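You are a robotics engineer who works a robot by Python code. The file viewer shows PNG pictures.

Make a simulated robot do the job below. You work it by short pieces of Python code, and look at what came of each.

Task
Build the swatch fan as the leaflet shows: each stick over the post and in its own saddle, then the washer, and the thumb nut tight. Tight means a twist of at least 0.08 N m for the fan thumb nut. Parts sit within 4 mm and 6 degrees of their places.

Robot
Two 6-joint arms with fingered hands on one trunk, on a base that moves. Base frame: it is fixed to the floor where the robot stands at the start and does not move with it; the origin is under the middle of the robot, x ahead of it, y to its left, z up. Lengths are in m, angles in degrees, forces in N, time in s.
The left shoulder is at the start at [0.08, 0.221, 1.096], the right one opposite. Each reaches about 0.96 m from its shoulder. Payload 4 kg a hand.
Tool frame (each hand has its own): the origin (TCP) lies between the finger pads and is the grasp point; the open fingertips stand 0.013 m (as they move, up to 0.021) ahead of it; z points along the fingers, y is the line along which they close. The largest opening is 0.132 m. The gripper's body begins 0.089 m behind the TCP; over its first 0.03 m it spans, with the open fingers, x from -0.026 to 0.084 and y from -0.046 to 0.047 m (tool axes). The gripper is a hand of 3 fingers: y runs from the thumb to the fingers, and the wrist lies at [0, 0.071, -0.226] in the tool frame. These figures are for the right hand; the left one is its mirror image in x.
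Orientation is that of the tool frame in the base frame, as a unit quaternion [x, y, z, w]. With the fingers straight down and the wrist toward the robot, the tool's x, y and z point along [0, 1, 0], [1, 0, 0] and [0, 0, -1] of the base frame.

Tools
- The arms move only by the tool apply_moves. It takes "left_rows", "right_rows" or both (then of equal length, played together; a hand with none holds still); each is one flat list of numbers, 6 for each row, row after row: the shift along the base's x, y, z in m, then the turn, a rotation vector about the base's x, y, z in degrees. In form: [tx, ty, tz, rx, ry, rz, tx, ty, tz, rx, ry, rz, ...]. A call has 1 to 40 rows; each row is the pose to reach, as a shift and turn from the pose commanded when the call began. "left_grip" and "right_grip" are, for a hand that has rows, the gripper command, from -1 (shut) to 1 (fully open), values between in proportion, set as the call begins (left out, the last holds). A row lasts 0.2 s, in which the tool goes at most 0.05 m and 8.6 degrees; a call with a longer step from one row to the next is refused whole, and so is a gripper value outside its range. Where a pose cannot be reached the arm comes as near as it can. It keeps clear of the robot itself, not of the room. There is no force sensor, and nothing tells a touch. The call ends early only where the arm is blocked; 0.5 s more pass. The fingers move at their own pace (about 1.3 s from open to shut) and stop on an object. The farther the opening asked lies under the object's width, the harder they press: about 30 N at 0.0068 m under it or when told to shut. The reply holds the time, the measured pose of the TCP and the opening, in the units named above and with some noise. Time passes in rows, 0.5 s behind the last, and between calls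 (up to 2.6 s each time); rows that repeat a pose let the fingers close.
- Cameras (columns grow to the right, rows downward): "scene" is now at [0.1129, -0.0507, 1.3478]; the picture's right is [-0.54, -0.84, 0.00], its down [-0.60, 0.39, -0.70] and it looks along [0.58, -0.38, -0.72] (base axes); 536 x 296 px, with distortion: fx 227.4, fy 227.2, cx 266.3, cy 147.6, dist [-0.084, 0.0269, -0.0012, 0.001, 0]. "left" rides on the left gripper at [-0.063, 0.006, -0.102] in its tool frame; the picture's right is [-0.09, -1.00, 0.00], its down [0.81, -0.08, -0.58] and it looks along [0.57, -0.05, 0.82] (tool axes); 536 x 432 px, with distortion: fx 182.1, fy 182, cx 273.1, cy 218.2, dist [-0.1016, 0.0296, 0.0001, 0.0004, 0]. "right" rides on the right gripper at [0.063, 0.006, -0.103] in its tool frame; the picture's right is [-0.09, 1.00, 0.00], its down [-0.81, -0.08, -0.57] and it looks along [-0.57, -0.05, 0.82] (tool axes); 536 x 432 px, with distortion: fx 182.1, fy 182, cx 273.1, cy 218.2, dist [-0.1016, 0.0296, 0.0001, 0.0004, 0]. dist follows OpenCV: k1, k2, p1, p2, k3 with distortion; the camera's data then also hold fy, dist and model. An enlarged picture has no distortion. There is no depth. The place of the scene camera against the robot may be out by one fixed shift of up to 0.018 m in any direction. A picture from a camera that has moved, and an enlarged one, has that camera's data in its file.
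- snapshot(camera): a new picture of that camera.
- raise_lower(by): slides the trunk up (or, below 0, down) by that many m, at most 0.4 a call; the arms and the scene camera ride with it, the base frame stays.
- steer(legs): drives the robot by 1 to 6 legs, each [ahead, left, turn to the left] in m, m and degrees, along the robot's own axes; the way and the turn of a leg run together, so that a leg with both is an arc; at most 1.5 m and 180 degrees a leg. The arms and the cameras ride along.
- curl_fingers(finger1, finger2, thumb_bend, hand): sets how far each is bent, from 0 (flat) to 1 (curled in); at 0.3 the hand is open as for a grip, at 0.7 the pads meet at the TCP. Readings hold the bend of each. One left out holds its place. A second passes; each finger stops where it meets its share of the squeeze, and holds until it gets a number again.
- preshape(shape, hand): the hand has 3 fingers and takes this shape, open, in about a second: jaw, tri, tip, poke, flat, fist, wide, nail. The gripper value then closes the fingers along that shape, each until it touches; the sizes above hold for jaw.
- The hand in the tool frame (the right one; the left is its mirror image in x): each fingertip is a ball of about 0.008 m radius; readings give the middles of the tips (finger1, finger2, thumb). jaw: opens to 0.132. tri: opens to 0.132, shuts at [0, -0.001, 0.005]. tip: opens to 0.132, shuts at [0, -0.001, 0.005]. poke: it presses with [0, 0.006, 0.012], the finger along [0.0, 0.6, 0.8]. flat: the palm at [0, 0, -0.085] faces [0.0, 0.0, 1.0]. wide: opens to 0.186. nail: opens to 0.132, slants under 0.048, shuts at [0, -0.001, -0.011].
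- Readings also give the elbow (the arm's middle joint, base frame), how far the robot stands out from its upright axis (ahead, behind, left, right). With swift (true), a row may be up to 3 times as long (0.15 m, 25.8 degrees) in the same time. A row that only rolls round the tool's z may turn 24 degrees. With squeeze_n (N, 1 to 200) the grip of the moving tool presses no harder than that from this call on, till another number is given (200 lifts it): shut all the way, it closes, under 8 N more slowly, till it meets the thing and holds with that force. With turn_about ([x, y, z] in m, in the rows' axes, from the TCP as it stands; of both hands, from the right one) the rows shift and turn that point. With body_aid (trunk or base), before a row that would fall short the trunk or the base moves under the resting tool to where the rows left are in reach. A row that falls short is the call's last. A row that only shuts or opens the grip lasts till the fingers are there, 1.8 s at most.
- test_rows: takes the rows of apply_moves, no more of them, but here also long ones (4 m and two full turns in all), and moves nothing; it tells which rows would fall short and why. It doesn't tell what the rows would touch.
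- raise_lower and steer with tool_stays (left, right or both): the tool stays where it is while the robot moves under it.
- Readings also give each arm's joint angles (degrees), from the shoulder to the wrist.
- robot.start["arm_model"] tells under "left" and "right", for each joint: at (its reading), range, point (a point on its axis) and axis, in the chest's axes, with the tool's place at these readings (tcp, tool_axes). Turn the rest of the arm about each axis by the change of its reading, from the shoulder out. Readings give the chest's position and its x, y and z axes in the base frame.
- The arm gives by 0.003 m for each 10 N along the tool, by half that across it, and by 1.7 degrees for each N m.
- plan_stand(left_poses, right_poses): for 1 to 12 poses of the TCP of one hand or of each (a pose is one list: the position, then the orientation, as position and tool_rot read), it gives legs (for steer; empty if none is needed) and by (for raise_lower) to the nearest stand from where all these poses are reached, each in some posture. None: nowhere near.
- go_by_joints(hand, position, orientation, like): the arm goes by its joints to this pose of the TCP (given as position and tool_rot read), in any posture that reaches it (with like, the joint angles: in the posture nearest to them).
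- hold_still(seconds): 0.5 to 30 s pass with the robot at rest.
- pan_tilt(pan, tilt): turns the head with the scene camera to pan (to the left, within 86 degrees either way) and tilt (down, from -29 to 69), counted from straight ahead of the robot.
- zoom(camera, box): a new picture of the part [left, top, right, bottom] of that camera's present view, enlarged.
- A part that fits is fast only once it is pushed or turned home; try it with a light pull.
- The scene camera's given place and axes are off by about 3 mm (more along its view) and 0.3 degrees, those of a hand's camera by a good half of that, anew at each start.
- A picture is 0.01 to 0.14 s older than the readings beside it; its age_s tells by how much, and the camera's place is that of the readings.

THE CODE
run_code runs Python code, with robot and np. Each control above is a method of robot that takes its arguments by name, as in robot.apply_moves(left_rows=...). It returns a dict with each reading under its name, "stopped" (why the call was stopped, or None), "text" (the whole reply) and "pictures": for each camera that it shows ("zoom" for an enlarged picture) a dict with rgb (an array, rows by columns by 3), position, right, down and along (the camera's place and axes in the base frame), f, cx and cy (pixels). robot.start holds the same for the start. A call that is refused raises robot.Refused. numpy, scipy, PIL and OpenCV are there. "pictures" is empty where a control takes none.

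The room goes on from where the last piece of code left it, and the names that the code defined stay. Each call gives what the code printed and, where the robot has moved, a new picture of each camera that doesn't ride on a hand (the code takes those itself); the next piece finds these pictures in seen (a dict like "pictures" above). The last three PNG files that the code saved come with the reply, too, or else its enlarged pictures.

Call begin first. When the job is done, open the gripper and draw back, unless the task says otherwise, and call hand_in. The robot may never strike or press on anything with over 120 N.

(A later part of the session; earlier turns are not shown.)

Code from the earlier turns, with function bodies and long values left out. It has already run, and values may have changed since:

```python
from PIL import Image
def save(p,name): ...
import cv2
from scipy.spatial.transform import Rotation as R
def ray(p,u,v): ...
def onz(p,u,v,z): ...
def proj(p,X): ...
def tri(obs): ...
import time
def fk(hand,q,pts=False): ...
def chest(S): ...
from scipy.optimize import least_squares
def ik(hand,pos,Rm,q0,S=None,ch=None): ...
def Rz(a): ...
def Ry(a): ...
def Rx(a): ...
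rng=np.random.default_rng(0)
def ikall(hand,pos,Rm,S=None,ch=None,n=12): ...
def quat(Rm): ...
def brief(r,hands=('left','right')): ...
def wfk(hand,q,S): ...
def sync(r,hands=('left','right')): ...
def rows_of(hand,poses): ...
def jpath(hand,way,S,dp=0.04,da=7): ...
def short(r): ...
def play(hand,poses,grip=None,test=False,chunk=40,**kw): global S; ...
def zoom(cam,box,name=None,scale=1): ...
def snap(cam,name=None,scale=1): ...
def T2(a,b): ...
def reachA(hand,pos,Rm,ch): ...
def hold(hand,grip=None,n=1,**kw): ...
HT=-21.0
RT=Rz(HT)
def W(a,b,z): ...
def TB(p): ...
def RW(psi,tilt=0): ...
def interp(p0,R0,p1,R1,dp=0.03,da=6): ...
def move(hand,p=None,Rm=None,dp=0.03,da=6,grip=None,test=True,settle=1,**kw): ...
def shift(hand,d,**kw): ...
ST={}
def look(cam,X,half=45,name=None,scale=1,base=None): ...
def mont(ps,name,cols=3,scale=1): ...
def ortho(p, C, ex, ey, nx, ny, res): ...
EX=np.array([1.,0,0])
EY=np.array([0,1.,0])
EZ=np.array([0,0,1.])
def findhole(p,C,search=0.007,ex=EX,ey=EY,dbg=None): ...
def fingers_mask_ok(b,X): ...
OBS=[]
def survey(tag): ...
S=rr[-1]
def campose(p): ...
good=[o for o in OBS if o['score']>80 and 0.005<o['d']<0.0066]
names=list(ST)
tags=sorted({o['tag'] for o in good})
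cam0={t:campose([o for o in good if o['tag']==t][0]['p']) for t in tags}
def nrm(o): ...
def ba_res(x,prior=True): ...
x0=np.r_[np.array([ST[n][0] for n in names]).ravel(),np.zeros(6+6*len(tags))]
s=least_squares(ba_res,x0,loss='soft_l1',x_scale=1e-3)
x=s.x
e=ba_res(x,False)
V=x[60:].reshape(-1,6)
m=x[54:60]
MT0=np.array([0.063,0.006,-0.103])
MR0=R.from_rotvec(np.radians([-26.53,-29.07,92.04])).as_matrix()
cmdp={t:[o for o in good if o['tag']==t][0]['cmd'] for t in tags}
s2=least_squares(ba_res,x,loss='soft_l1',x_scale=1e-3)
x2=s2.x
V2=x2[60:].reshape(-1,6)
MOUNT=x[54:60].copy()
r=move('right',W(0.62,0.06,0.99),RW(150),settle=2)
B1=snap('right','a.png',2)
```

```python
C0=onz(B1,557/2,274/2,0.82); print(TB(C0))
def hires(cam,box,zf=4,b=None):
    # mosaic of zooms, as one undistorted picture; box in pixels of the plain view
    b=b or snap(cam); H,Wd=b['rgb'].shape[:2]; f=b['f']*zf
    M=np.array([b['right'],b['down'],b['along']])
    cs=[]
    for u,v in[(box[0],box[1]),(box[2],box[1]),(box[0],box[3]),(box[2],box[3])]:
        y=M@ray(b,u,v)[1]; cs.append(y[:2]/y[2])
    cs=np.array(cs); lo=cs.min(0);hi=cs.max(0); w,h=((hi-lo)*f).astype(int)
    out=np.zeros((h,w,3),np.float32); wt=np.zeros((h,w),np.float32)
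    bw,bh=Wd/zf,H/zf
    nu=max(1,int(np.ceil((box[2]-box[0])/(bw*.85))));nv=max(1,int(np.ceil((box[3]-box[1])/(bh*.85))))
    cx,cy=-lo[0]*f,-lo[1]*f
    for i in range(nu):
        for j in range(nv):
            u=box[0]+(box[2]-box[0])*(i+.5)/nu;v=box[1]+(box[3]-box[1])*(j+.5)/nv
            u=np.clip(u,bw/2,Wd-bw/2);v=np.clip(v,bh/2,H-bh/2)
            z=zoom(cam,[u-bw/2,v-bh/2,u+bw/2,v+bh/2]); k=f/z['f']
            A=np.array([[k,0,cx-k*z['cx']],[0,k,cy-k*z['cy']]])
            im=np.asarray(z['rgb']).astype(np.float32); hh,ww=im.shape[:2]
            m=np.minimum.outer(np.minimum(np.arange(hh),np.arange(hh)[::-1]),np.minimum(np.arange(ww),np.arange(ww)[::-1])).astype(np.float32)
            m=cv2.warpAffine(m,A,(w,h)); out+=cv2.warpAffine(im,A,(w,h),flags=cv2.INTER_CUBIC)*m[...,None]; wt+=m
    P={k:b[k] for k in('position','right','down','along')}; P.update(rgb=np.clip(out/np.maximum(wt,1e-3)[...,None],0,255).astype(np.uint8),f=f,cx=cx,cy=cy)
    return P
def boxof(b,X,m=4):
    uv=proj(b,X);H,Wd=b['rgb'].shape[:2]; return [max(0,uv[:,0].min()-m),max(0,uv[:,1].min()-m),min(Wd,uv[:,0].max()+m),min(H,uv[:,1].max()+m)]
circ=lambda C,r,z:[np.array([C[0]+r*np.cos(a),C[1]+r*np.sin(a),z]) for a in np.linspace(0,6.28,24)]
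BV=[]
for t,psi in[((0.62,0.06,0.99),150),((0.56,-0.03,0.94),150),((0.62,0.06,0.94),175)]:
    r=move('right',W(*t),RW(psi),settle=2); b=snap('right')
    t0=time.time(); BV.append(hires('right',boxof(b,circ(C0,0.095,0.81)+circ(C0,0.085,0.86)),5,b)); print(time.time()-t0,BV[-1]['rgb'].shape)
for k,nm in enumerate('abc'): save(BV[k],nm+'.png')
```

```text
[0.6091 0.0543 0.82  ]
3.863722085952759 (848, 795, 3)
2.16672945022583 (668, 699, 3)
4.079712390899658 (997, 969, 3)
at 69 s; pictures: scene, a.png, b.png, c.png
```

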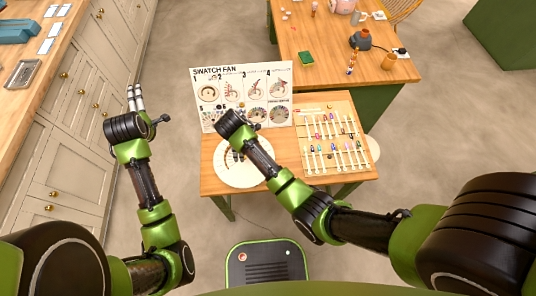

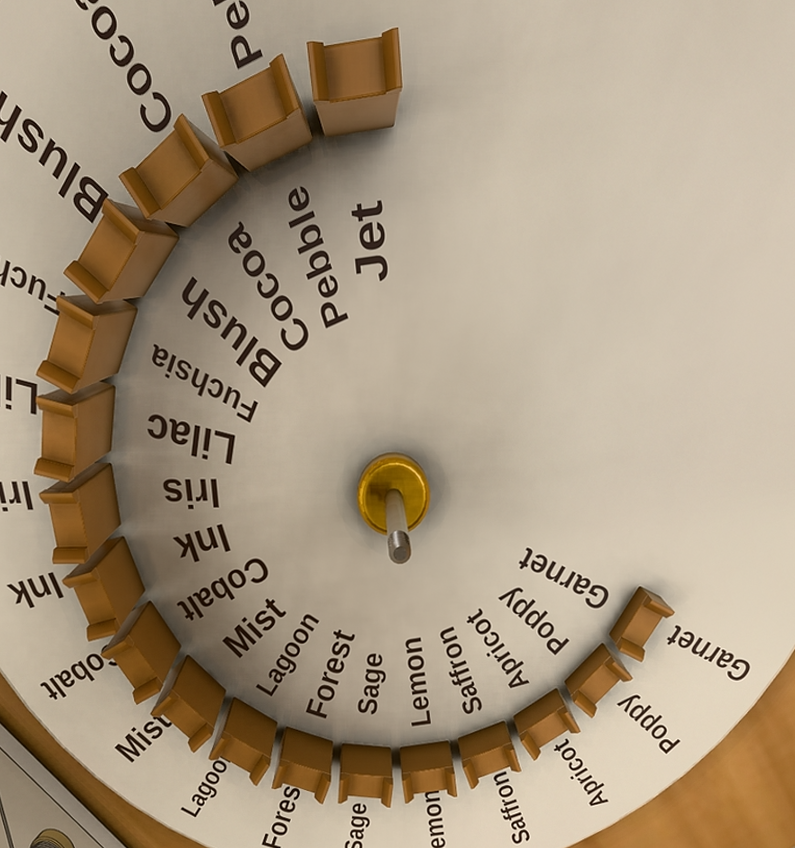

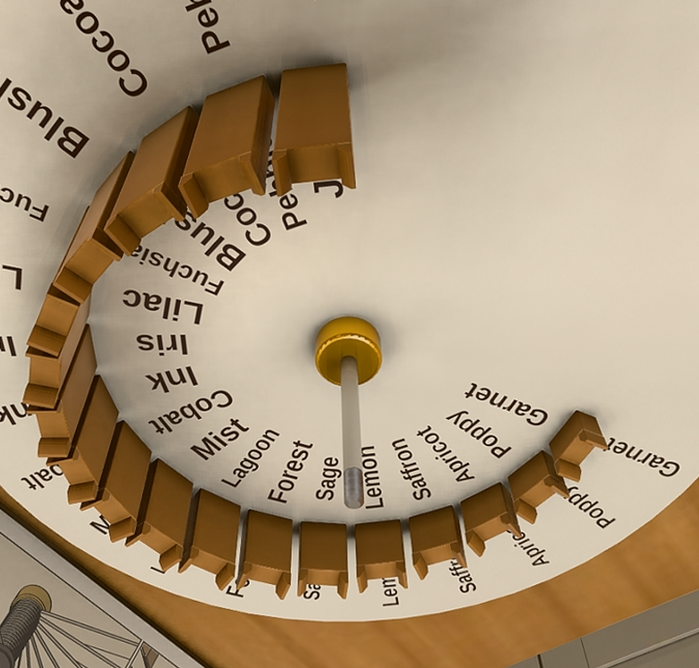

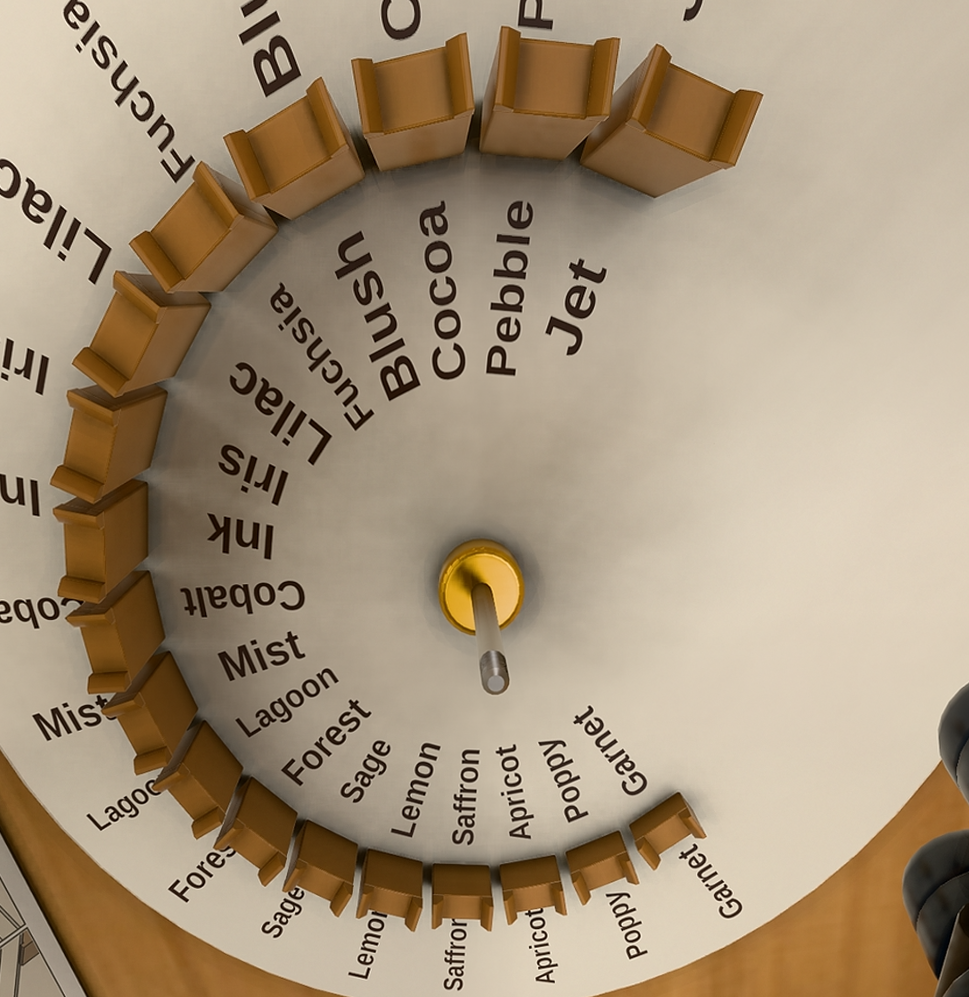

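```python
def setpose(p,c,M):
    q=dict(p); q['position']=np.array(c); q['right'],q['down'],q['along']=M[:,0],M[:,1],M[:,2]; return q
def mfix(p):
    c,M=campose(p); return setpose(p,c+M@MOUNT[:3],M@R.from_rotvec(MOUNT[3:]).as_matrix())
BVc=[mfix(p) for p in BV]
pts=dict(tip=[(400,552),(355,504),(495,683)],collar=[(393,499),(348,362),(481,595)],
 garnet_bi=[(643,587),(584,410),(680,793)],jet_bi=[(395,125),None,(655,197)],jet_lip_o=[(398,28),(354,153),(762,93)],jet_lip_i=[(401,88),(355,187),(732,168)],
 garnet_lip_o=[(673,614),(608,446),(706,835)],garnetG=[(600,590),(540,412),(638,784)],jetlip2_o=[(308,42),(274,153),(657,44)])
PT={}
for n,o in pts.items():
    X,e=tri([(BVc[k],*uv) for k,uv in enumerate(o) if uv]); PT[n]=X
    d=TB(X-PT['tip']); print(n,TB(X),np.array(e)*1e3,'r',np.hypot(d[0],d[1]).round(4),'ang',np.degrees(np.arctan2(d[1],d[0])).round(1))
```

```text
tip [0.6082 0.0562 0.8831] [0.9055 0.2495 0.684 ] r 0.0 ang 0.0
collar [0.6084 0.0565 0.8235] [1.1166 0.301  1.0935] r 0.0004 ang 57.1
garnet_bi [0.5616 0.1224 0.8132] [1.3996 1.0552 0.5544] r 0.0811 ang 125.1
jet_bi [ 0.565  -0.0082  0.8258] [0.3002 0.3002] r 0.0775 ang -123.9
jet_lip_o [ 0.5596 -0.0155  0.8709] [1.1222 0.4742 0.6996] r 0.0867 ang -124.2
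jet_lip_i [ 0.5636 -0.0086  0.87  ] [1.0535 0.2971 0.8988] r 0.0786 ang -124.6
garnet_lip_o [0.5589 0.1281 0.8278] [1.5434 0.369  1.2126] r 0.0872 ang 124.4
garnetG [0.5731 0.1162 0.8129] [1.0077 0.4505 1.1408] r 0.0696 ang 120.3
jetlip2_o [ 0.5734 -0.0238  0.868 ] [1.2616 0.3351 0.9977] r 0.0872 ang -113.5
at 69 s; pictures: none, as the robot has not moved
```

```python
sift=cv2.SIFT_create(contrastThreshold=0.02)
def feats(p,C,size=0.26,res=2e-4):
    n=int(size/res); o=ortho(p,C,EX,EY,n,n,res); g=cv2.cvtColor(o,cv2.COLOR_RGB2GRAY)
    k,d=sift.detectAndCompute(g,None)
    xy=np.array([q.pt for q in k]); X=np.array(C)+np.c_[(xy[:,0]-(n-1)/2)*res,-(xy[:,1]-(n-1)/2)*res,np.zeros(len(xy))]
    return X,d,o
Cd=np.r_[PT['tip'][:2],0.813]
F=[feats(p,Cd) for p in BVc]
def match(Fa,Fb,maxd=0.006):
    ms=cv2.BFMatcher().knnMatch(Fa[1],Fb[1],k=2)
    pr=np.array([(m.queryIdx,m.trainIdx) for m,n in ms if m.distance<.8*n.distance])
    A,B=Fa[0][pr[:,0]],Fb[0][pr[:,1]]; ok=np.linalg.norm(A-B,axis=1)<maxd; A,B=A[ok],B[ok]
    H,inl=cv2.findHomography(A[:,:2]*1e3,B[:,:2]*1e3,cv2.RANSAC,0.25); inl=inl.ravel()>0
    return A[inl],B[inl]
prs=[]
for i,j in[(0,1),(0,2),(1,2)]:
    A,B=match(F[i],F[j]); print(i,j,len(A)); prs.append((i,j,proj(BVc[i],A),proj(BVc[j],B)))
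def rays(p,uv):
    w=((uv[:,0]-p['cx'])/p['f'])[:,None]*np.array(p['right'])+((uv[:,1]-p['cy'])/p['f'])[:,None]*np.array(p['down'])+np.array(p['along']); return w
def onzv(p,uv,z):
    w=rays(p,uv); return np.array(p['position'])+w*((z-p['position'][2])/w[:,2])[:,None]
def pert(p,v):
    c,M=campose(p); return setpose(p,c+v[:3],R.from_rotvec(v[3:]).as_matrix()@M)
def res(x):
    P=[pert(BVc[k],x[6*k:6*k+6]) for k in range(3)]; z=x[18]; out=[]
    for i,j,a,b in prs: out+=list(((onzv(P[i],a,z)-onzv(P[j],b,z))[:,:2]/2e-4).ravel())
    for n in('tip','collar','garnet_bi','jet_lip_o','jet_lip_i','garnet_lip_o','jetlip2_o'):
        out+=list(np.array(tri([(P[k],*uv) for k,uv in enumerate(pts[n]) if uv])[1])/3e-4)
    V=x[:18].reshape(3,6); return np.r_[out,(V[:,:3]/7e-4).ravel(),(V[:,3:]/0.002).ravel()]
s=least_squares(res,np.r_[np.zeros(18),0.813],x_scale=1e-3,loss='soft_l1'); print(s.x[:18].reshape(3,6)*1e3,s.x[18],s.cost)
BVr=[pert(BVc[k],s.x[6*k:6*k+6]) for k in range(3)]; ZD=s.x[18]
for n,o in pts.items():
    X,e=tri([(BVr[k],*uv) for k,uv in enumerate(o) if uv]); PT[n]=X
    d=TB(X-PT['tip']); print(n,TB(X),np.array(e)*1e3,'r',np.hypot(d[0],d[1]).round(4),'ang',np.degrees(np.arctan2(d[1],d[0])).round(1))
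```

```text
0 1 409
0 2 568
1 2 243
[[-0.6709 -0.0865 -0.0806  1.2552  1.2465 -0.6031]
 [ 1.0913  0.4694 -0.2897  1.4854 -2.6415  1.1463]
 [-0.1059 -0.3373  0.4007  0.1253 -3.4004 -0.3615]] 0.8172154631252422 89.63690596265724
tip [0.608  0.0555 0.8853] [0.1003 0.1775 0.1276] r 0.0 ang 0.0
collar [0.6082 0.0558 0.8267] [0.0537 0.111  0.1509] r 0.0004 ang 52.9
garnet_bi [0.562  0.1212 0.8161] [0.3745 0.9996 0.6284] r 0.0802 ang 125.0
jet_bi [ 0.563  -0.0089  0.8132] [0.0344 0.0344] r 0.0785 ang -124.9
jet_lip_o [ 0.5599 -0.0154  0.8733] [0.1194 0.3342 0.3132] r 0.0856 ang -124.2
jet_lip_i [ 0.5639 -0.0085  0.8724] [0.0764 0.034  0.1065] r 0.0777 ang -124.6
garnet_lip_o [0.5593 0.1269 0.8304] [0.5043 0.1169 0.445 ] r 0.0864 ang 124.3
garnetG [0.5734 0.115  0.816 ] [0.6893 0.1818 0.857 ] r 0.0689 ang 120.2
jetlip2_o [ 0.5736 -0.0235  0.8705] [0.2542 0.1121 0.1608] r 0.0861 ang -113.5
at 69 s; pictures: none, as the robot has not moved
```

```python
for t,psi in[((0.60,0.16,0.97),175),((0.68,0.04,0.99),165),((0.62,-0.06,0.97),135),((0.53,0.04,0.95),150),((0.55,0.14,0.98),185)]:
    q=reachA('right',W(*t),RW(psi),chest(S)); print(t,psi,q)
    if q is None: continue
    r=move('right',W(*t),RW(psi),settle=2); b=snap('right')
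    BV.append(hires('right',boxof(b,circ(C0,0.11,0.81)+circ(C0,0.085,0.87)),5,b)); print(BV[-1]['rgb'].shape)
mont(BV[3:],'a.png',3,0.5)
```

```text
(0.6, 0.16, 0.97) 175 [ -46.5503   24.9705    0.       74.7897  -31.2272  -74.526  -127.1362]
(876, 1294, 3)
(0.68, 0.04, 0.99) 165 [ -31.9531   24.5832    0.       78.717   -28.7812  -75.3414 -133.012 ]
(952, 901, 3)
(0.62, -0.06, 0.97) 135 [ -27.4476   13.117     0.       92.0966  -37.614   -90.6293 -113.31  ]
(808, 827, 3)
(0.53, 0.04, 0.95) 150 [ -44.0466    7.7195    0.       95.8058  -38.0064  -90.2505 -111.0593]
(871, 877, 3)
(0.55, 0.14, 0.98) 185 [ -48.1832   15.9002    0.       89.9566  -26.6961  -75.8892 -137.5643]
(933, 1164, 3)
at 78 s; pictures: scene, a.png
```

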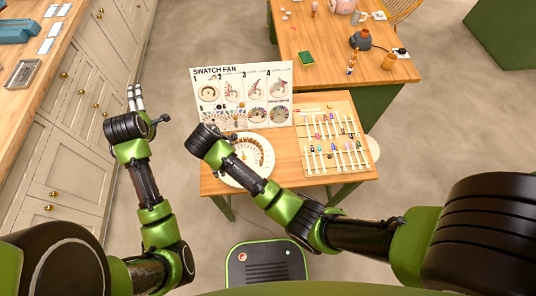

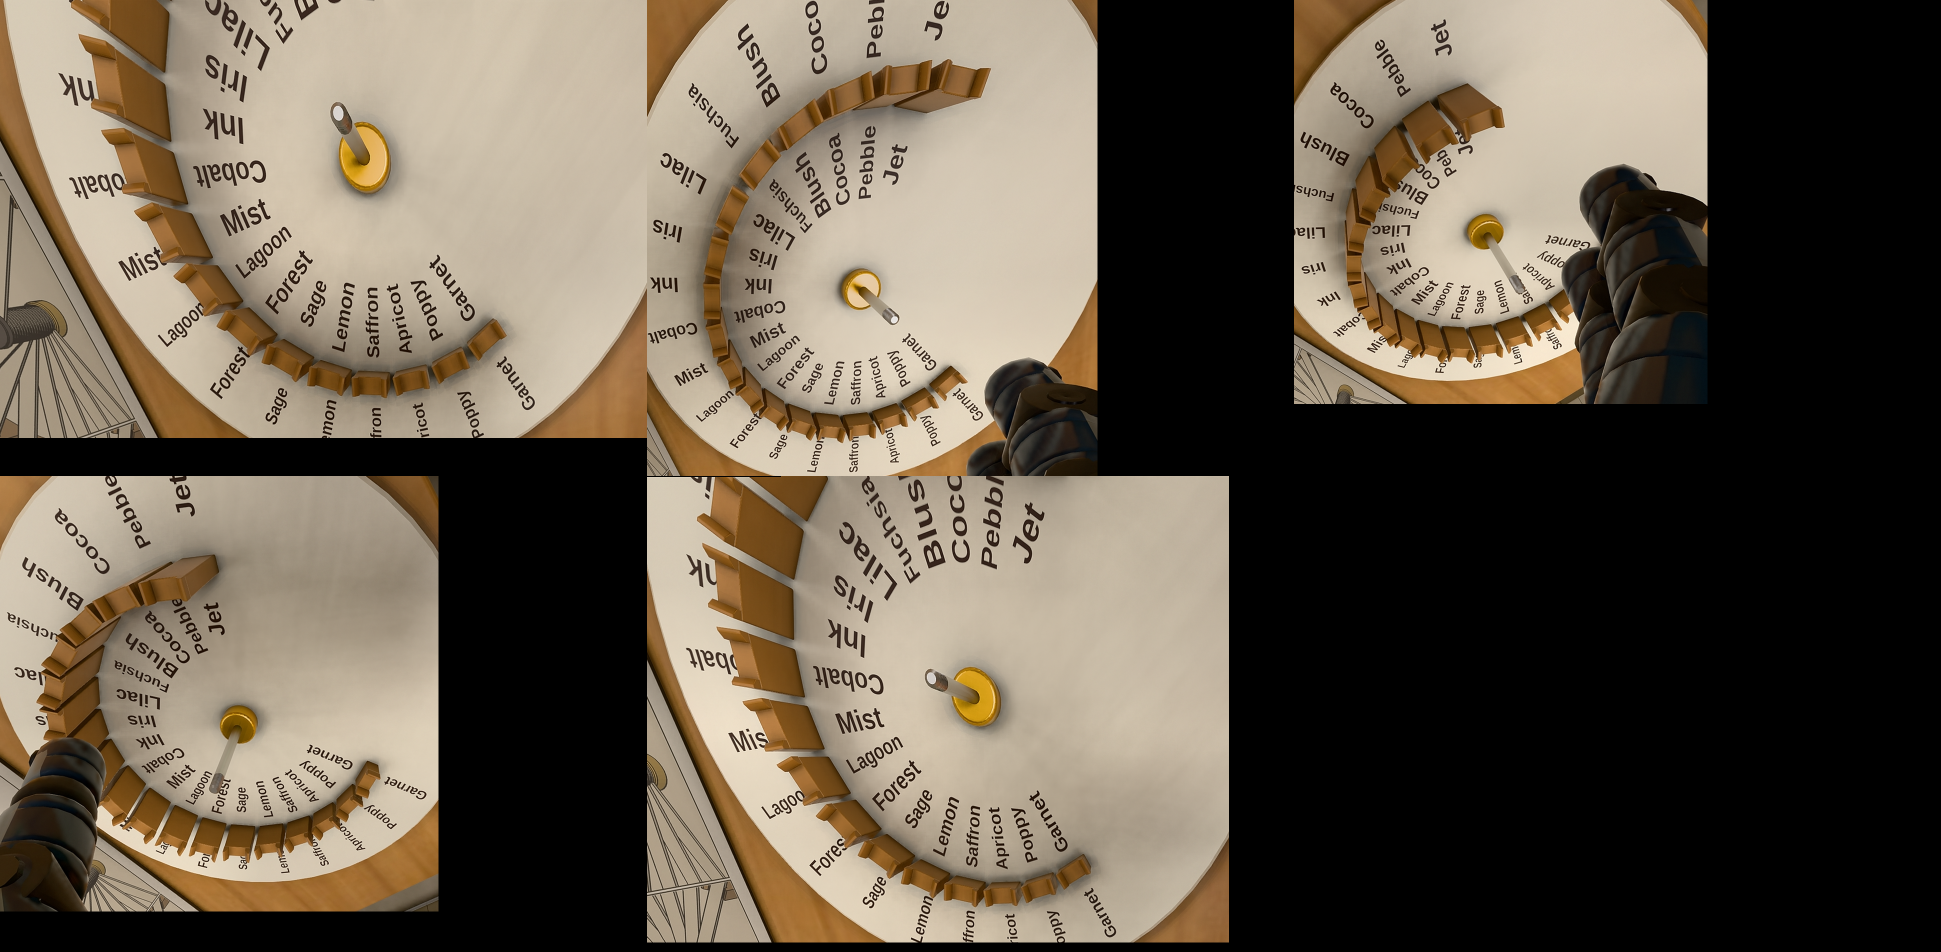

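```python
BVc=[mfix(p) for p in BV]; NV=len(BVc)
def feats(p,C,size=0.26,res=2e-4):
    n=int(size/res); o=ortho(p,C,EX,EY,n,n,res); g=cv2.cvtColor(o,cv2.COLOR_RGB2GRAY)
    f=o.astype(np.float32); sat=(f[...,0]-f[...,2])/(f[...,0]+1)
    bad=((sat>0.55)&(f[...,0]>70))|(f.max(2)<6); bad=cv2.dilate(cv2.morphologyEx(bad.astype(np.uint8),cv2.MORPH_OPEN,np.ones((3,3))),np.ones((9,9)))
    Y,X=np.mgrid[:n,:n]; rr=np.hypot(X-n/2,Y-n/2)*res
    mask=((bad==0)&(rr>0.03)&(rr<0.125)).astype(np.uint8)*255
    k,d=sift.detectAndCompute(g,mask)
    xy=np.array([q.pt for q in k]); X=np.array(C)+np.c_[(xy[:,0]-(n-1)/2)*res,-(xy[:,1]-(n-1)/2)*res,np.zeros(len(xy))]
    return X,d,o
Cd=np.r_[PT['tip'][:2],0.815]
F=[feats(p,Cd) for p in BVc]; prs=[]
for i in range(NV):
    for j in range(i+1,NV):
        A,B=match(F[i],F[j]); 
        if len(A)<30: continue
        k=rng.permutation(len(A))[:60]; prs.append((i,j,proj(BVc[i],A[k]),proj(BVc[j],B[k])))
print(len(prs))
def res(x):
    P=[pert(BVc[k],x[6*k:6*k+6]) for k in range(NV)]; z=x[6*NV]; out=[]
    for i,j,a,b in prs: out+=list(((onzv(P[i],a,z)-onzv(P[j],b,z))[:,:2]/3e-4).ravel())
    V=x[:6*NV].reshape(NV,6); return np.r_[out,(V[:,:3]/7e-4).ravel(),(V[:,3:]/0.0015).ravel()]
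s=least_squares(res,np.r_[np.zeros(6*NV),0.815],x_scale=1e-3,loss='soft_l1'); print(s.x[:6*NV].reshape(NV,6)*1e3,s.x[-1],np.sqrt((s.fun**2).mean()))
BVr=[pert(BVc[k],s.x[6*k:6*k+6]) for k in range(NV)]; ZD=s.x[-1]
for n,o in pts.items():
    X,e=tri([(BVr[k],*uv) for k,uv in enumerate(o) if uv]); PT[n]=X
    d=TB(X-PT['tip']); print(n,TB(X),np.array(e)*1e3,'r',np.hypot(d[0],d[1]).round(4),'ang',np.degrees(np.arctan2(d[1],d[0])).round(1))
ims=[]
for p in BVr:
    o=ortho(p,PT['tip'],EX,EY,301,301,5e-5); cv2.circle(o,(150,150),25,(255,0,0),1); cv2.drawMarker(o,(150,150),(255,0,0),cv2.MARKER_CROSS,8); ims.append(o)
mont(ims,'a.png',4)
```

```text
28
[[-0.8028  0.5431  0.0265 -0.206   1.4759 -0.2011]
 [ 0.3636  0.4183 -0.3777  0.7726 -2.2148  1.3659]
 [ 0.0593 -0.0149  0.2514 -0.8908 -2.3756  0.0825]
 [-0.7326  0.7737 -0.6387 -0.53   -0.5529 -0.5476]
 [ 0.2586 -0.0944  0.0568  0.1865 -1.5998 -1.3667]
 [-0.7023 -0.3163  0.6089  0.2056  0.0479  1.509 ]
 [ 1.0238 -1.2205  1.1483 -2.2702 -1.5377  0.4909]
 [ 0.3704 -0.3365 -0.9956 -1.0027 -0.8463 -1.6623]] 0.8154300811362349 0.2107401662544371
tip [0.6079 0.0561 0.884 ] [0.1066 0.1636 0.1508] r 0.0 ang 0.0
collar [0.6081 0.0563 0.825 ] [0.0482 0.1132 0.1506] r 0.0003 ang 45.6
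garnet_bi [0.5615 0.1221 0.8143] [0.3959 1.0201 0.6271] r 0.0807 ang 125.1
jet_bi [ 0.5626 -0.0089  0.8115] [0.0437 0.0437] r 0.0791 ang -124.9
jet_lip_o [ 0.5595 -0.0153  0.8719] [0.1167 0.3307 0.3279] r 0.0863 ang -124.1
jet_lip_i [ 0.5635 -0.0084  0.871 ] [0.0602 0.0379 0.0966] r 0.0783 ang -124.6
garnet_lip_o [0.5588 0.1278 0.8288] [0.503  0.1319 0.4323] r 0.0869 ang 124.4
garnetG [0.573  0.1159 0.8142] [0.7049 0.1805 0.8731] r 0.0692 ang 120.3
jetlip2_o [ 0.5733 -0.0235  0.8691] [0.2421 0.1061 0.1582] r 0.0868 ang -113.5
at 78 s; pictures: a.png
```

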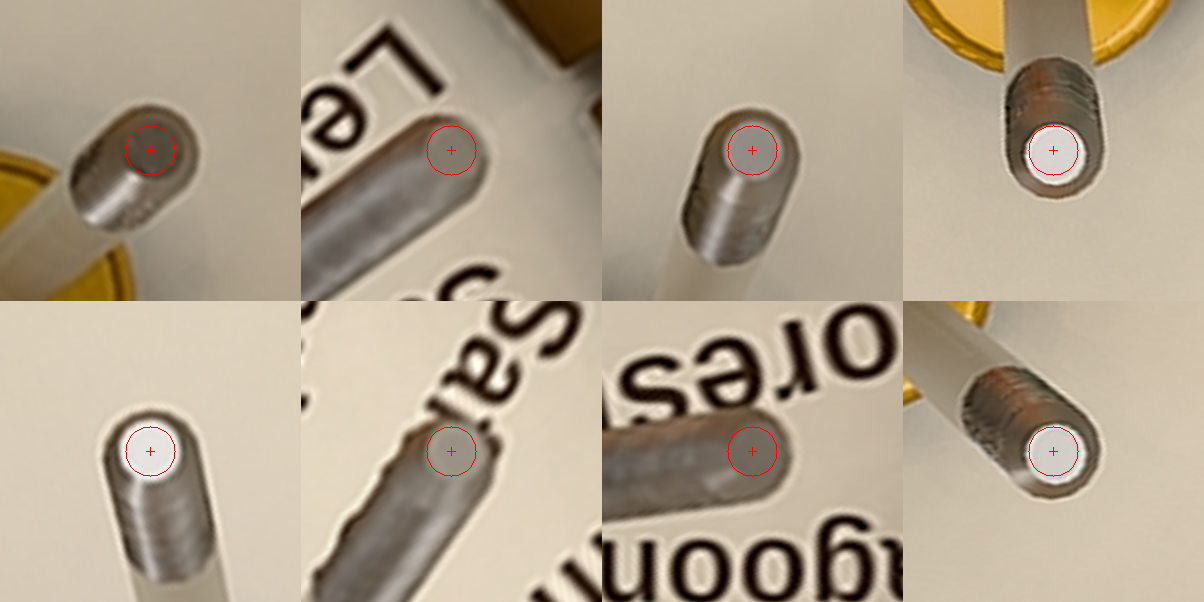

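```python
ORDER='Garnet Poppy Apricot Saffron Lemon Sage Forest Lagoon Mist Cobalt Ink Iris Lilac Fuchsia Blush Cocoa Pebble Jet'.split()
POST=PT['tip'].copy(); ZC=0.8250
ANG=[119-14*k for k in range(18)]
def dirv(th): return np.array([np.cos(np.radians(th+HT)),np.sin(np.radians(th+HT)),0])
ims=[]
for k in range(18):
    d=dirv(ANG[k]); C=np.r_[POST[:2],ZC+0.0025*k]+d*0.082; ey=d; ex=np.cross(ey,EZ)
    best=min(range(NV),key=lambda i:abs((BVr[i]['position']-C)@ex)+0.2*abs((BVr[i]['position']-C)@ey)+(0 if (30<proj(BVr[i],C)[0,1]<BVr[i]['rgb'].shape[0]-30) else 1))
    o=ortho(BVr[best],C,ex,ey,261,221,1e-4)
    for xx in(-40,0,40): cv2.line(o,(130+xx,60),(130+xx,160),(0,255,0) if xx else (0,0,255),1)
    for yy in(-40,40): cv2.line(o,(120,110+yy),(140,110+yy),(0,255,0),1)
    cv2.putText(o,'%d v%d %.0f'%(k,best,(BVr[best]['position']-C)@ex*1e3),(5,15),0,0.5,(255,0,0),1); ims.append(o)
mont(ims,'a.png',6)
```

```text
at 78 s; pictures: a.png
```

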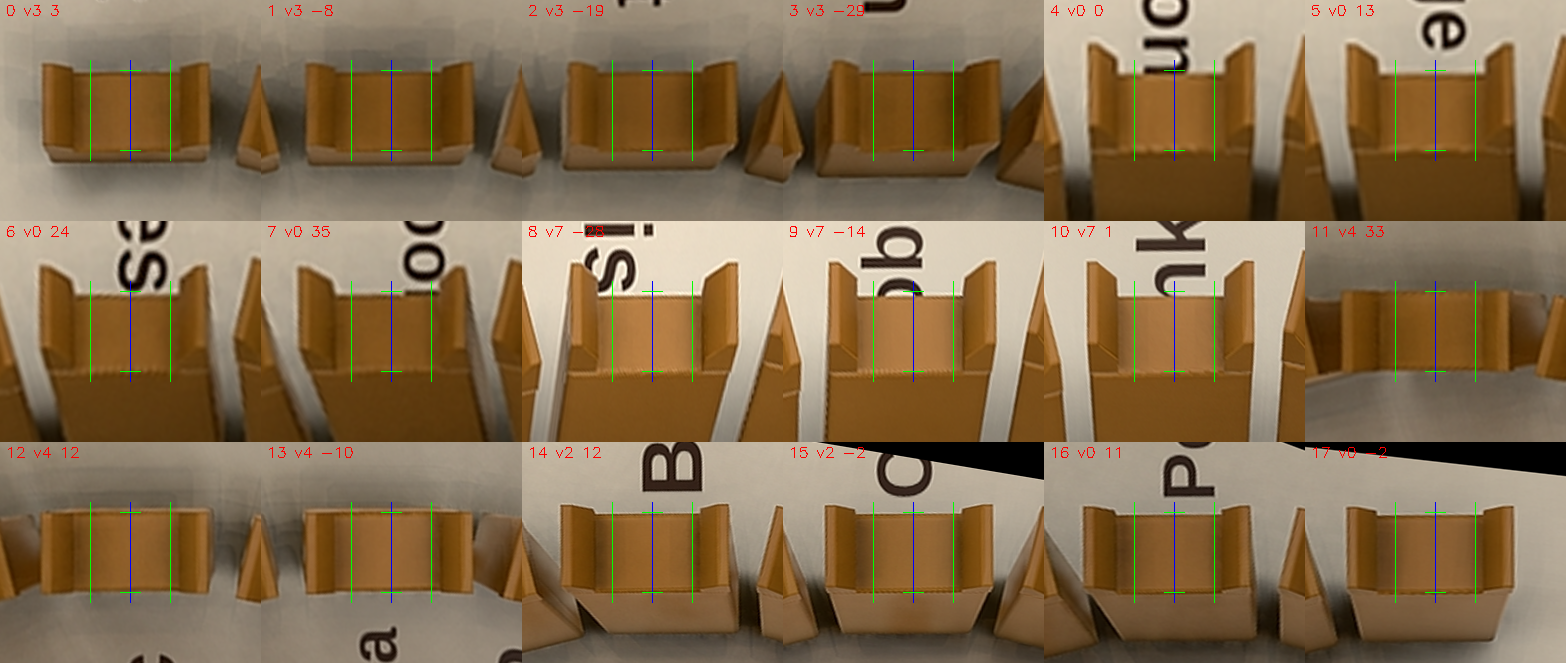

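```python
ANG=[119.28-14*k for k in range(18)]
GR=0.052
def margin(q): return min(115-abs(q[5]),172-abs(q[6]),(q[3]-10)*0.6,164-abs(q[4]))
def stand_ch(a,b,cz,hd=0): return (W(a,b,cz),Rz(HT+hd))
def place_pose(k,z):
    d=dirv(ANG[k]); return np.r_[POST[:2],z]+d*GR,RW(ANG[k]+90)
t0=time.time()
BEST={}
for k in range(18):
    res_=[]
    for cz in(1.5,1.58):
        for a in(0.0,0.06,0.12):
            for b in(-0.15,0.0,0.15,0.3,0.45):
                m=1e9
                for z in(0.900,ZC+0.0025*k+0.013):
                    q=reachA('right',*place_pose(k,z),stand_ch(a,b,cz)); m=min(m,-99 if q is None else margin(q))
                    if m<0: break
                res_.append((round(m),cz,a,b))
    res_.sort(reverse=True); BEST[k]=res_
    print(k,ORDER[k],res_[:4],'here',[x for x in res_ if x[2]==0.06 and x[3]==0.0])
print(time.time()-t0)
```

```text
0 Garnet [(41, 1.5, 0.12, 0.45), (41, 1.5, 0.06, 0.45), (36, 1.58, 0.12, 0.45), (34, 1.58, 0.12, 0.3)] here [(4, 1.58, 0.06, 0.0), (2, 1.5, 0.06, 0.0)]
1 Poppy [(37, 1.58, 0.12, 0.45), (35, 1.5, 0.12, 0.45), (32, 1.5, 0.06, 0.45), (31, 1.5, 0.0, 0.45)] here [(21, 1.5, 0.06, 0.0), (10, 1.58, 0.06, 0.0)]
2 Apricot [(34, 1.5, 0.12, 0.0), (28, 1.58, 0.12, 0.15), (26, 1.5, 0.06, 0.0), (25, 1.58, 0.06, 0.15)] here [(26, 1.5, 0.06, 0.0), (-99, 1.58, 0.06, 0.0)]
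3 Saffron [(38, 1.5, 0.12, 0.15), (35, 1.5, 0.06, 0.15), (32, 1.58, 0.12, 0.15), (31, 1.5, 0.12, 0.0)] here [(22, 1.5, 0.06, 0.0), (-99, 1.58, 0.06, 0.0)]
4 Lemon [(41, 1.5, 0.12, 0.15), (36, 1.58, 0.12, 0.3), (34, 1.5, 0.06, 0.15), (31, 1.5, 0.12, 0.3)] here [(17, 1.5, 0.06, 0.0), (-99, 1.58, 0.06, 0.0)]
5 Sage [(44, 1.5, 0.12, 0.3), (38, 1.5, 0.06, 0.3), (35, 1.5, 0.12, 0.15), (34, 1.58, 0.12, 0.3)] here [(8, 1.5, 0.06, 0.0), (-99, 1.58, 0.06, 0.0)]
6 Forest [(40, 1.5, 0.12, 0.45), (37, 1.5, 0.12, 0.3), (35, 1.5, 0.06, 0.3), (34, 1.5, 0.06, 0.45)] here [(-99, 1.58, 0.06, 0.0), (-99, 1.5, 0.06, 0.0)]
7 Lagoon [(40, 1.5, 0.12, 0.45), (32, 1.5, 0.06, 0.3), (31, 1.5, 0.06, 0.45), (30, 1.5, 0.12, 0.3)] here [(-99, 1.58, 0.06, 0.0), (-99, 1.5, 0.06, 0.0)]
8 Mist [(35, 1.5, 0.12, 0.45), (28, 1.5, 0.06, 0.45), (26, 1.58, 0.12, 0.3), (26, 1.5, 0.06, 0.3)] here [(-99, 1.58, 0.06, 0.0), (-99, 1.5, 0.06, 0.0)]
9 Cobalt [(27, 1.5, 0.12, 0.45), (24, 1.5, 0.06, 0.45), (23, 1.58, 0.12, 0.3), (21, 1.58, 0.12, 0.45)] here [(-99, 1.58, 0.06, 0.0), (-99, 1.5, 0.06, 0.0)]
10 Ink [(21, 1.58, 0.12, 0.3), (20, 1.5, 0.12, 0.45), (20, 1.5, 0.06, 0.45), (17, 1.58, 0.12, 0.45)] here [(-99, 1.58, 0.06, 0.0), (-99, 1.5, 0.06, 0.0)]
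11 Iris [(16, 1.5, 0.06, 0.45), (15, 1.58, 0.12, 0.3), (14, 1.5, 0.12, 0.45), (13, 1.58, 0.12, 0.45)] here [(-99, 1.58, 0.06, 0.0), (-99, 1.5, 0.06, 0.0)]
12 Lilac [(13, 1.5, 0.06, 0.45), (10, 1.58, 0.12, 0.3), (9, 1.58, 0.12, 0.45), (7, 1.5, 0.12, 0.45)] here [(-99, 1.58, 0.06, 0.0), (-99, 1.5, 0.06, 0.0)]
13 Fuchsia [(8, 1.5, 0.06, 0.45), (6, 1.58, 0.12, 0.45), (5, 1.58, 0.12, 0.3), (2, 1.58, 0.12, 0.15)] here [(-99, 1.58, 0.06, 0.0), (-99, 1.5, 0.06, 0.0)]
14 Blush [(6, 1.58, 0.12, 0.45), (3, 1.5, 0.06, 0.45), (1, 1.58, 0.12, 0.3), (-99, 1.58, 0.12, 0.15)] here [(-99, 1.58, 0.06, 0.0), (-99, 1.5, 0.06, 0.0)]
15 Cocoa [(8, 1.58, 0.12, 0.45), (8, 1.58, 0.12, 0.0), (-99, 1.58, 0.12, 0.3), (-99, 1.58, 0.12, 0.15)] here [(-99, 1.58, 0.06, 0.0), (-99, 1.5, 0.06, 0.0)]
16 Pebble [(11, 1.5, 0.12, -0.15), (9, 1.58, 0.12, 0.0), (7, 1.58, 0.06, 0.15), (5, 1.58, 0.06, 0.3)] here [(-99, 1.58, 0.06, 0.0), (-99, 1.5, 0.06, 0.0)]
17 Jet [(16, 1.5, 0.12, -0.15), (13, 1.58, 0.12, 0.0), (7, 1.58, 0.06, 0.15), (6, 1.5, 0.0, 0.0)] here [(4, 1.5, 0.06, 0.0), (-99, 1.58, 0.06, 0.0)]
48.70097851753235
at 78 s; pictures: none, as the robot has not moved
```

```python
def locate(p0,obs,sp=8e-4,sr=0.002):
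    # obs: list of (picture, uv, X); all pictures share p0's pose
    c,M=campose(p0)
    N=np.array([[(uv[0]-p['cx'])/p['f'],(uv[1]-p['cy'])/p['f']] for p,uv,X in obs]); Xs=np.array([o[2] for o in obs])
    def res(v):
        y=(Xs-c-v[:3])@(R.from_rotvec(v[3:]).as_matrix()@M); return np.r_[((y[:,:2]/y[:,2:]-N)/5e-4).ravel(),v[:3]/sp,v[3:]/sr]
    s=least_squares(res,np.zeros(6),x_scale=1e-3,loss='soft_l1'); return s.x,s.fun[:-6]
r=move('right',W(0.55,-0.05,1.0),RW(140))
RV=[]
for t,psi in[((0.65,-0.34,0.98),100),((0.74,-0.35,0.98),110)]:
    r=move('right',W(*t),RW(psi),settle=2); b=snap('right')
    p=mfix(hires('right',boxof(b,[W(a,bb,0.81) for a in(0.49,0.88) for bb in(-0.5,-0.19)]),4,b))
    obs=[]
    for n in ST:
        if fingers_mask_ok(b,ST[n][0]):
            h=findhole(p,ST[n][0],0.003)
            if h and h['score']>80 and 0.005<h['d']<0.0066: obs.append((p,h['uv'],ST[n][0]))
    v,e=locate(p,obs); print(len(obs),v*1e3,np.abs(e).max()); RV.append(pert(p,v))
TA,TBv=RT@EX,RT@EY
def gridmap(p,a0,a1,b0,b1,z,res=2.5e-4):
    nx=int((b1-b0)/res);ny=int((a1-a0)/res); o=ortho(p,W((a0+a1)/2,(b0+b1)/2,z),-TBv,TA,nx,ny,res)
    for a in np.arange(np.ceil(a0*100)/100,a1,0.01):
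        y=int(round((ny-1)/2-(a-(a0+a1)/2)/res)); cv2.line(o,(0,y),(12,y),(255,0,0),1); cv2.putText(o,'%.2f'%a,(14,y+4),0,0.4,(255,0,0),1)
    for bb in np.arange(np.ceil(b0*50)/50,b1,0.02):
        xx=int(round((nx-1)/2-(bb-(b0+b1)/2)/res)); cv2.line(o,(xx,0),(xx,12),(255,0,0),1); cv2.putText(o,'%.2f'%bb,(xx-20,24),0,0.4,(255,0,0),1)
    return o
Image.fromarray(gridmap(RV[0],0.49,0.66,-0.50,-0.18,0.8145)).save('a.png'); Image.fromarray(gridmap(RV[1],0.65,0.89,-0.50,-0.18,0.8145)).save('b.png')
```

```text
13 [ 0.2937 -0.0645  0.0017 -0.2273  0.1447  1.6437] 0.2735672863522498
10 [-0.4326  0.0573  0.9557 -0.165  -0.488   0.6979] 0.6106517026048808
at 85 s; pictures: scene, a.png, b.png
```

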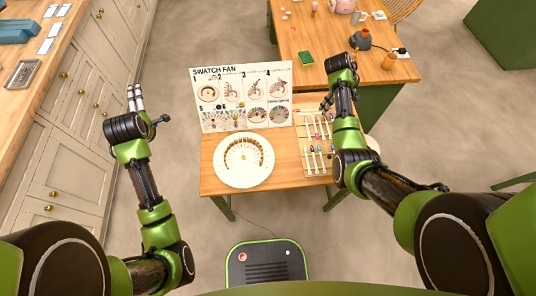

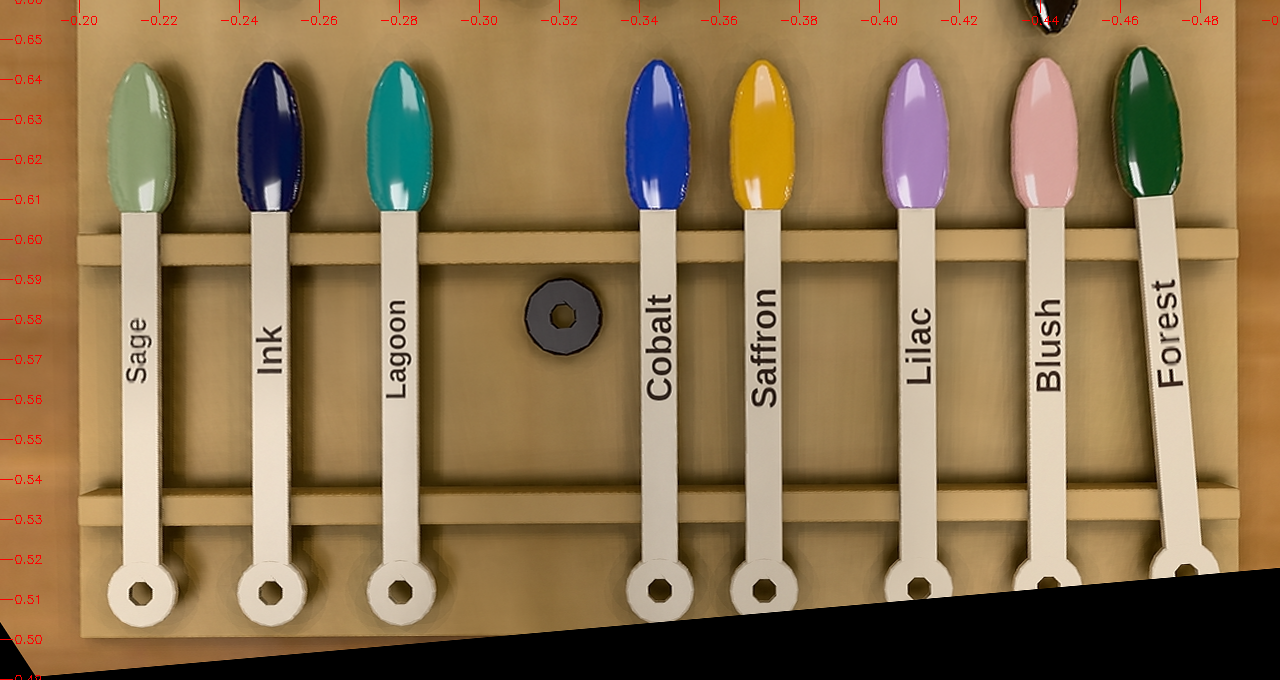

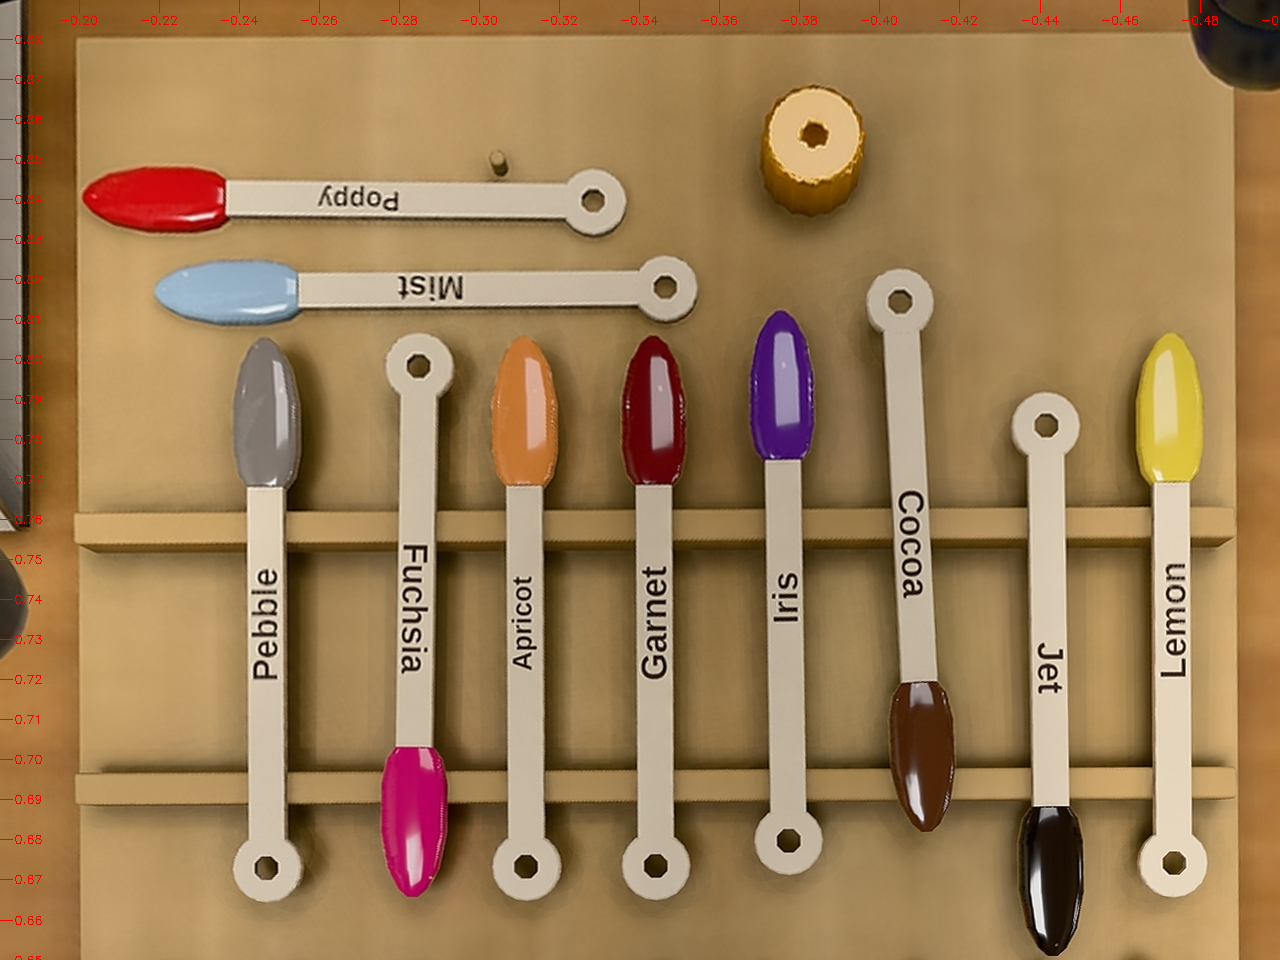

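```python
def g_of(w): return float(np.clip(2*w/0.132-1,-1,1))
def toolpt(p,xyz):
    # tool-frame point in the world, by the camera pose of picture p (mount-corrected)
    c,M=campose(p); Rt=M@MRc.T; return c+Rt@(np.array(xyz)-MTc)
MTc=MT0+MR0@MOUNT[:3]; MRc=MR0@R.from_rotvec(MOUNT[3:]).as_matrix(); print(MTc)
ims=[]
for sh in('jaw','nail'):
    robot.preshape(shape=sh,hand='right')
    for w in(0.05,0.035,0.025,0.019,0.014,0.009,0.0):
        r=hold('right',g_of(w),n=2); ft=np.array(r['right_fingertips'])*1e3
        print(sh,w,r['right_gripper_width'],ft.round(1).tolist())
        if w in(0.019,0.009):
            b=snap('right'); z=mfix(zoom('right',[215,150,335,247])); im=np.array(z['rgb']).astype(np.uint8).copy()
            for t in ft/1e3:
                X=toolpt(z,t); uv=proj(z,X)[0]; rad=z['f']*0.008/((X-z['position'])@z['along'])
                cv2.circle(im,tuple(int(round(u)) for u in uv),int(rad),(0,255,0),1)
            ims.append(im)
mont(ims,'a.png',2)
```

```text
[ 0.0623  0.0065 -0.103 ]
jaw 0.05 0.0492 [[12.2, 32.4, 4.4], [-11.6, 32.8, 4.7], [0.0, -33.9, 3.4]]
jaw 0.035 0.0348 [[12.5, 24.4, 5.8], [-11.6, 25.7, 5.4], [-0.3, -26.3, 3.6]]
jaw 0.025 0.0257 [[12.0, 19.9, 4.7], [-12.0, 19.8, 5.6], [0.2, -20.3, 4.3]]
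jaw 0.019 0.0192 [[11.5, 15.8, 4.4], [-11.4, 16.0, 5.4], [-0.2, -16.6, 2.9]]
jaw 0.014 0.0126 [[11.9, 10.1, 2.3], [-12.6, 9.7, 3.2], [-0.4, -10.3, 1.7]]
jaw 0.009 0.0092 [[12.0, 12.3, 5.8], [-12.1, 11.4, 4.9], [0.4, -12.8, 3.9]]
jaw 0.0 0.0003 [[11.8, -0.2, 2.6], [-11.4, 0.3, 3.0], [0.1, 1.6, 0.0]]
nail 0.05 0.0502 [[11.9, 33.1, -8.4], [-11.8, 32.9, -9.0], [-0.4, -34.0, -9.2]]
nail 0.035 0.0351 [[12.0, 25.4, -11.4], [-11.7, 25.0, -11.5], [0.3, -25.7, -12.2]]
nail 0.025 0.0244 [[12.4, 19.9, -10.8], [-12.2, 19.9, -10.6], [0.1, -19.5, -13.4]]
nail 0.019 0.0188 [[12.5, 16.8, -11.4], [-12.5, 16.3, -11.1], [-0.1, -16.6, -13.1]]
nail 0.014 0.0137 [[11.5, 14.3, -11.0], [-12.2, 14.5, -11.8], [-0.3, -16.0, -12.2]]
nail 0.009 0.0094 [[12.2, 12.5, -10.9], [-12.7, 11.6, -10.7], [0.1, -12.8, -13.2]]
nail 0.0 0.0 [[12.1, 0.8, -14.3], [-12.0, 0.9, -13.5], [-0.1, 0.4, -16.5]]
at 103 s; pictures: scene, a.png
```

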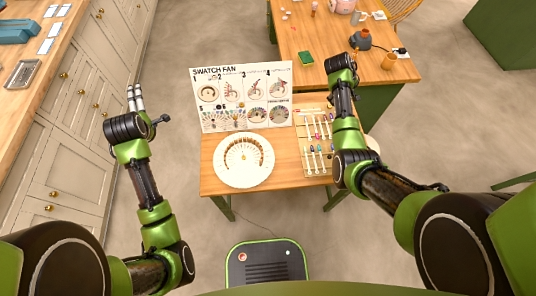

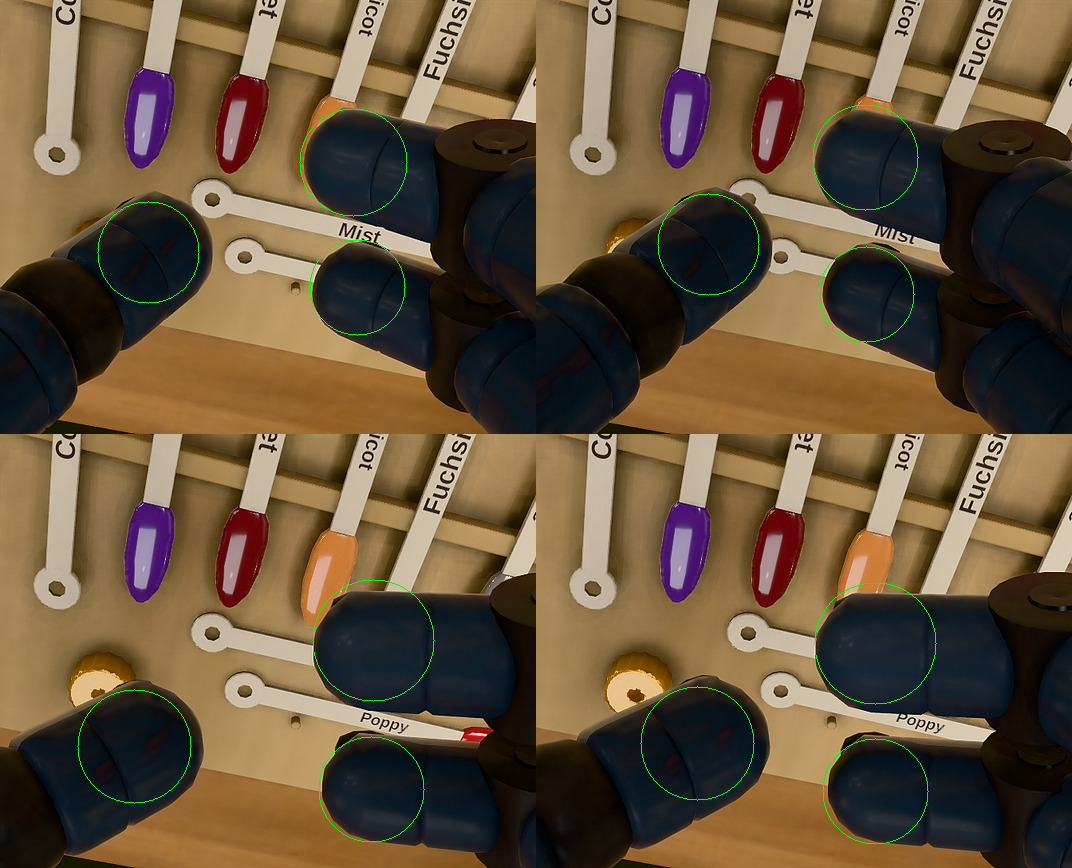

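```python
robot.preshape(shape='jaw',hand='right')
def ftp(r,h='right'):
    ft=np.array(r[h+'_fingertips'])*1e3; return 'w %.1f gap %.1f'%(r[h+'_gripper_width']*1e3,(ft[0,1]+ft[1,1])/2-ft[2,1]-16.3)+' '+str(ft.round(1).tolist())+str(r[h+'_bend'])
for w in(0.019,0.014,0.019,0.016,0.012,0.016,0.009,0.014):
    r=hold('right',g_of(w),n=2); print(w,ftp(r)); r=robot.hold_still(seconds=1.5); print('    ',ftp(r))
```

```text
0.019 w 17.5 gap 18.4 [[12.0, 16.0, 5.2], [-12.9, 16.8, 5.6], [0.1, -18.3, 3.8]][0.65, 0.65, 0.65]
     w 18.1 gap 18.7 [[12.4, 16.7, 4.4], [-12.9, 16.8, 5.6], [0.1, -18.3, 3.8]][0.64, 0.64, 0.65]
0.014 w 12.5 gap 13.1 [[12.4, 14.6, 4.7], [-12.4, 14.9, 5.5], [-0.4, -14.6, 3.8]][0.66, 0.66, 0.67]
     w 14.1 gap 13.6 [[12.5, 14.5, 4.9], [-12.4, 14.9, 5.5], [0.0, -15.2, 4.4]][0.66, 0.66, 0.66]
0.019 w 19.2 gap 19.4 [[11.6, 17.3, 4.8], [-12.0, 16.6, 4.2], [0.6, -18.8, 3.8]][0.64, 0.64, 0.64]
     w 19.2 gap 19.4 [[11.6, 17.3, 4.8], [-12.0, 16.6, 4.2], [0.6, -18.8, 3.8]][0.64, 0.64, 0.64]
0.016 w 17.0 gap 17.1 [[12.5, 16.5, 5.2], [-12.8, 16.3, 5.2], [0.2, -17.0, 3.8]][0.65, 0.65, 0.65]
     w 16.8 gap 17.2 [[11.5, 16.6, 6.4], [-12.8, 16.3, 5.2], [0.2, -17.0, 3.8]][0.65, 0.65, 0.64]
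0.012 w 13.4 gap 12.6 [[12.3, 13.0, 4.6], [-12.3, 13.8, 5.5], [0.6, -15.5, 3.6]][0.67, 0.67, 0.66]
     w 12.9 gap 12.6 [[12.3, 13.0, 4.6], [-12.3, 13.8, 5.5], [0.6, -15.5, 3.6]][0.67, 0.66, 0.66]
0.016 w 16.9 gap 16.2 [[12.3, 16.2, 4.6], [-12.1, 15.3, 5.2], [1.0, -16.7, 3.5]][0.65, 0.65, 0.65]
     w 16.9 gap 16.2 [[12.3, 16.2, 4.6], [-12.1, 15.3, 5.2], [1.0, -16.7, 3.5]][0.65, 0.65, 0.65]
0.009 w 8.2 gap -2.2 [[12.4, 7.9, 4.5], [-12.0, 6.8, 2.8], [-0.4, -6.8, 0.7]][0.7, 0.71, 0.69]
     w 9.7 gap 8.6 [[12.0, 12.1, 5.4], [-11.7, 12.2, 5.6], [0.6, -12.7, 4.1]][0.68, 0.68, 0.67]
0.014 w 15.1 gap 14.6 [[11.9, 15.0, 5.2], [-11.9, 15.4, 5.3], [0.2, -15.7, 3.4]][0.66, 0.66, 0.65]
     w 15.1 gap 14.6 [[11.9, 15.0, 5.2], [-11.9, 15.4, 5.3], [0.2, -15.7, 3.4]][0.66, 0.66, 0.65]
at 127 s; pictures: scene
```

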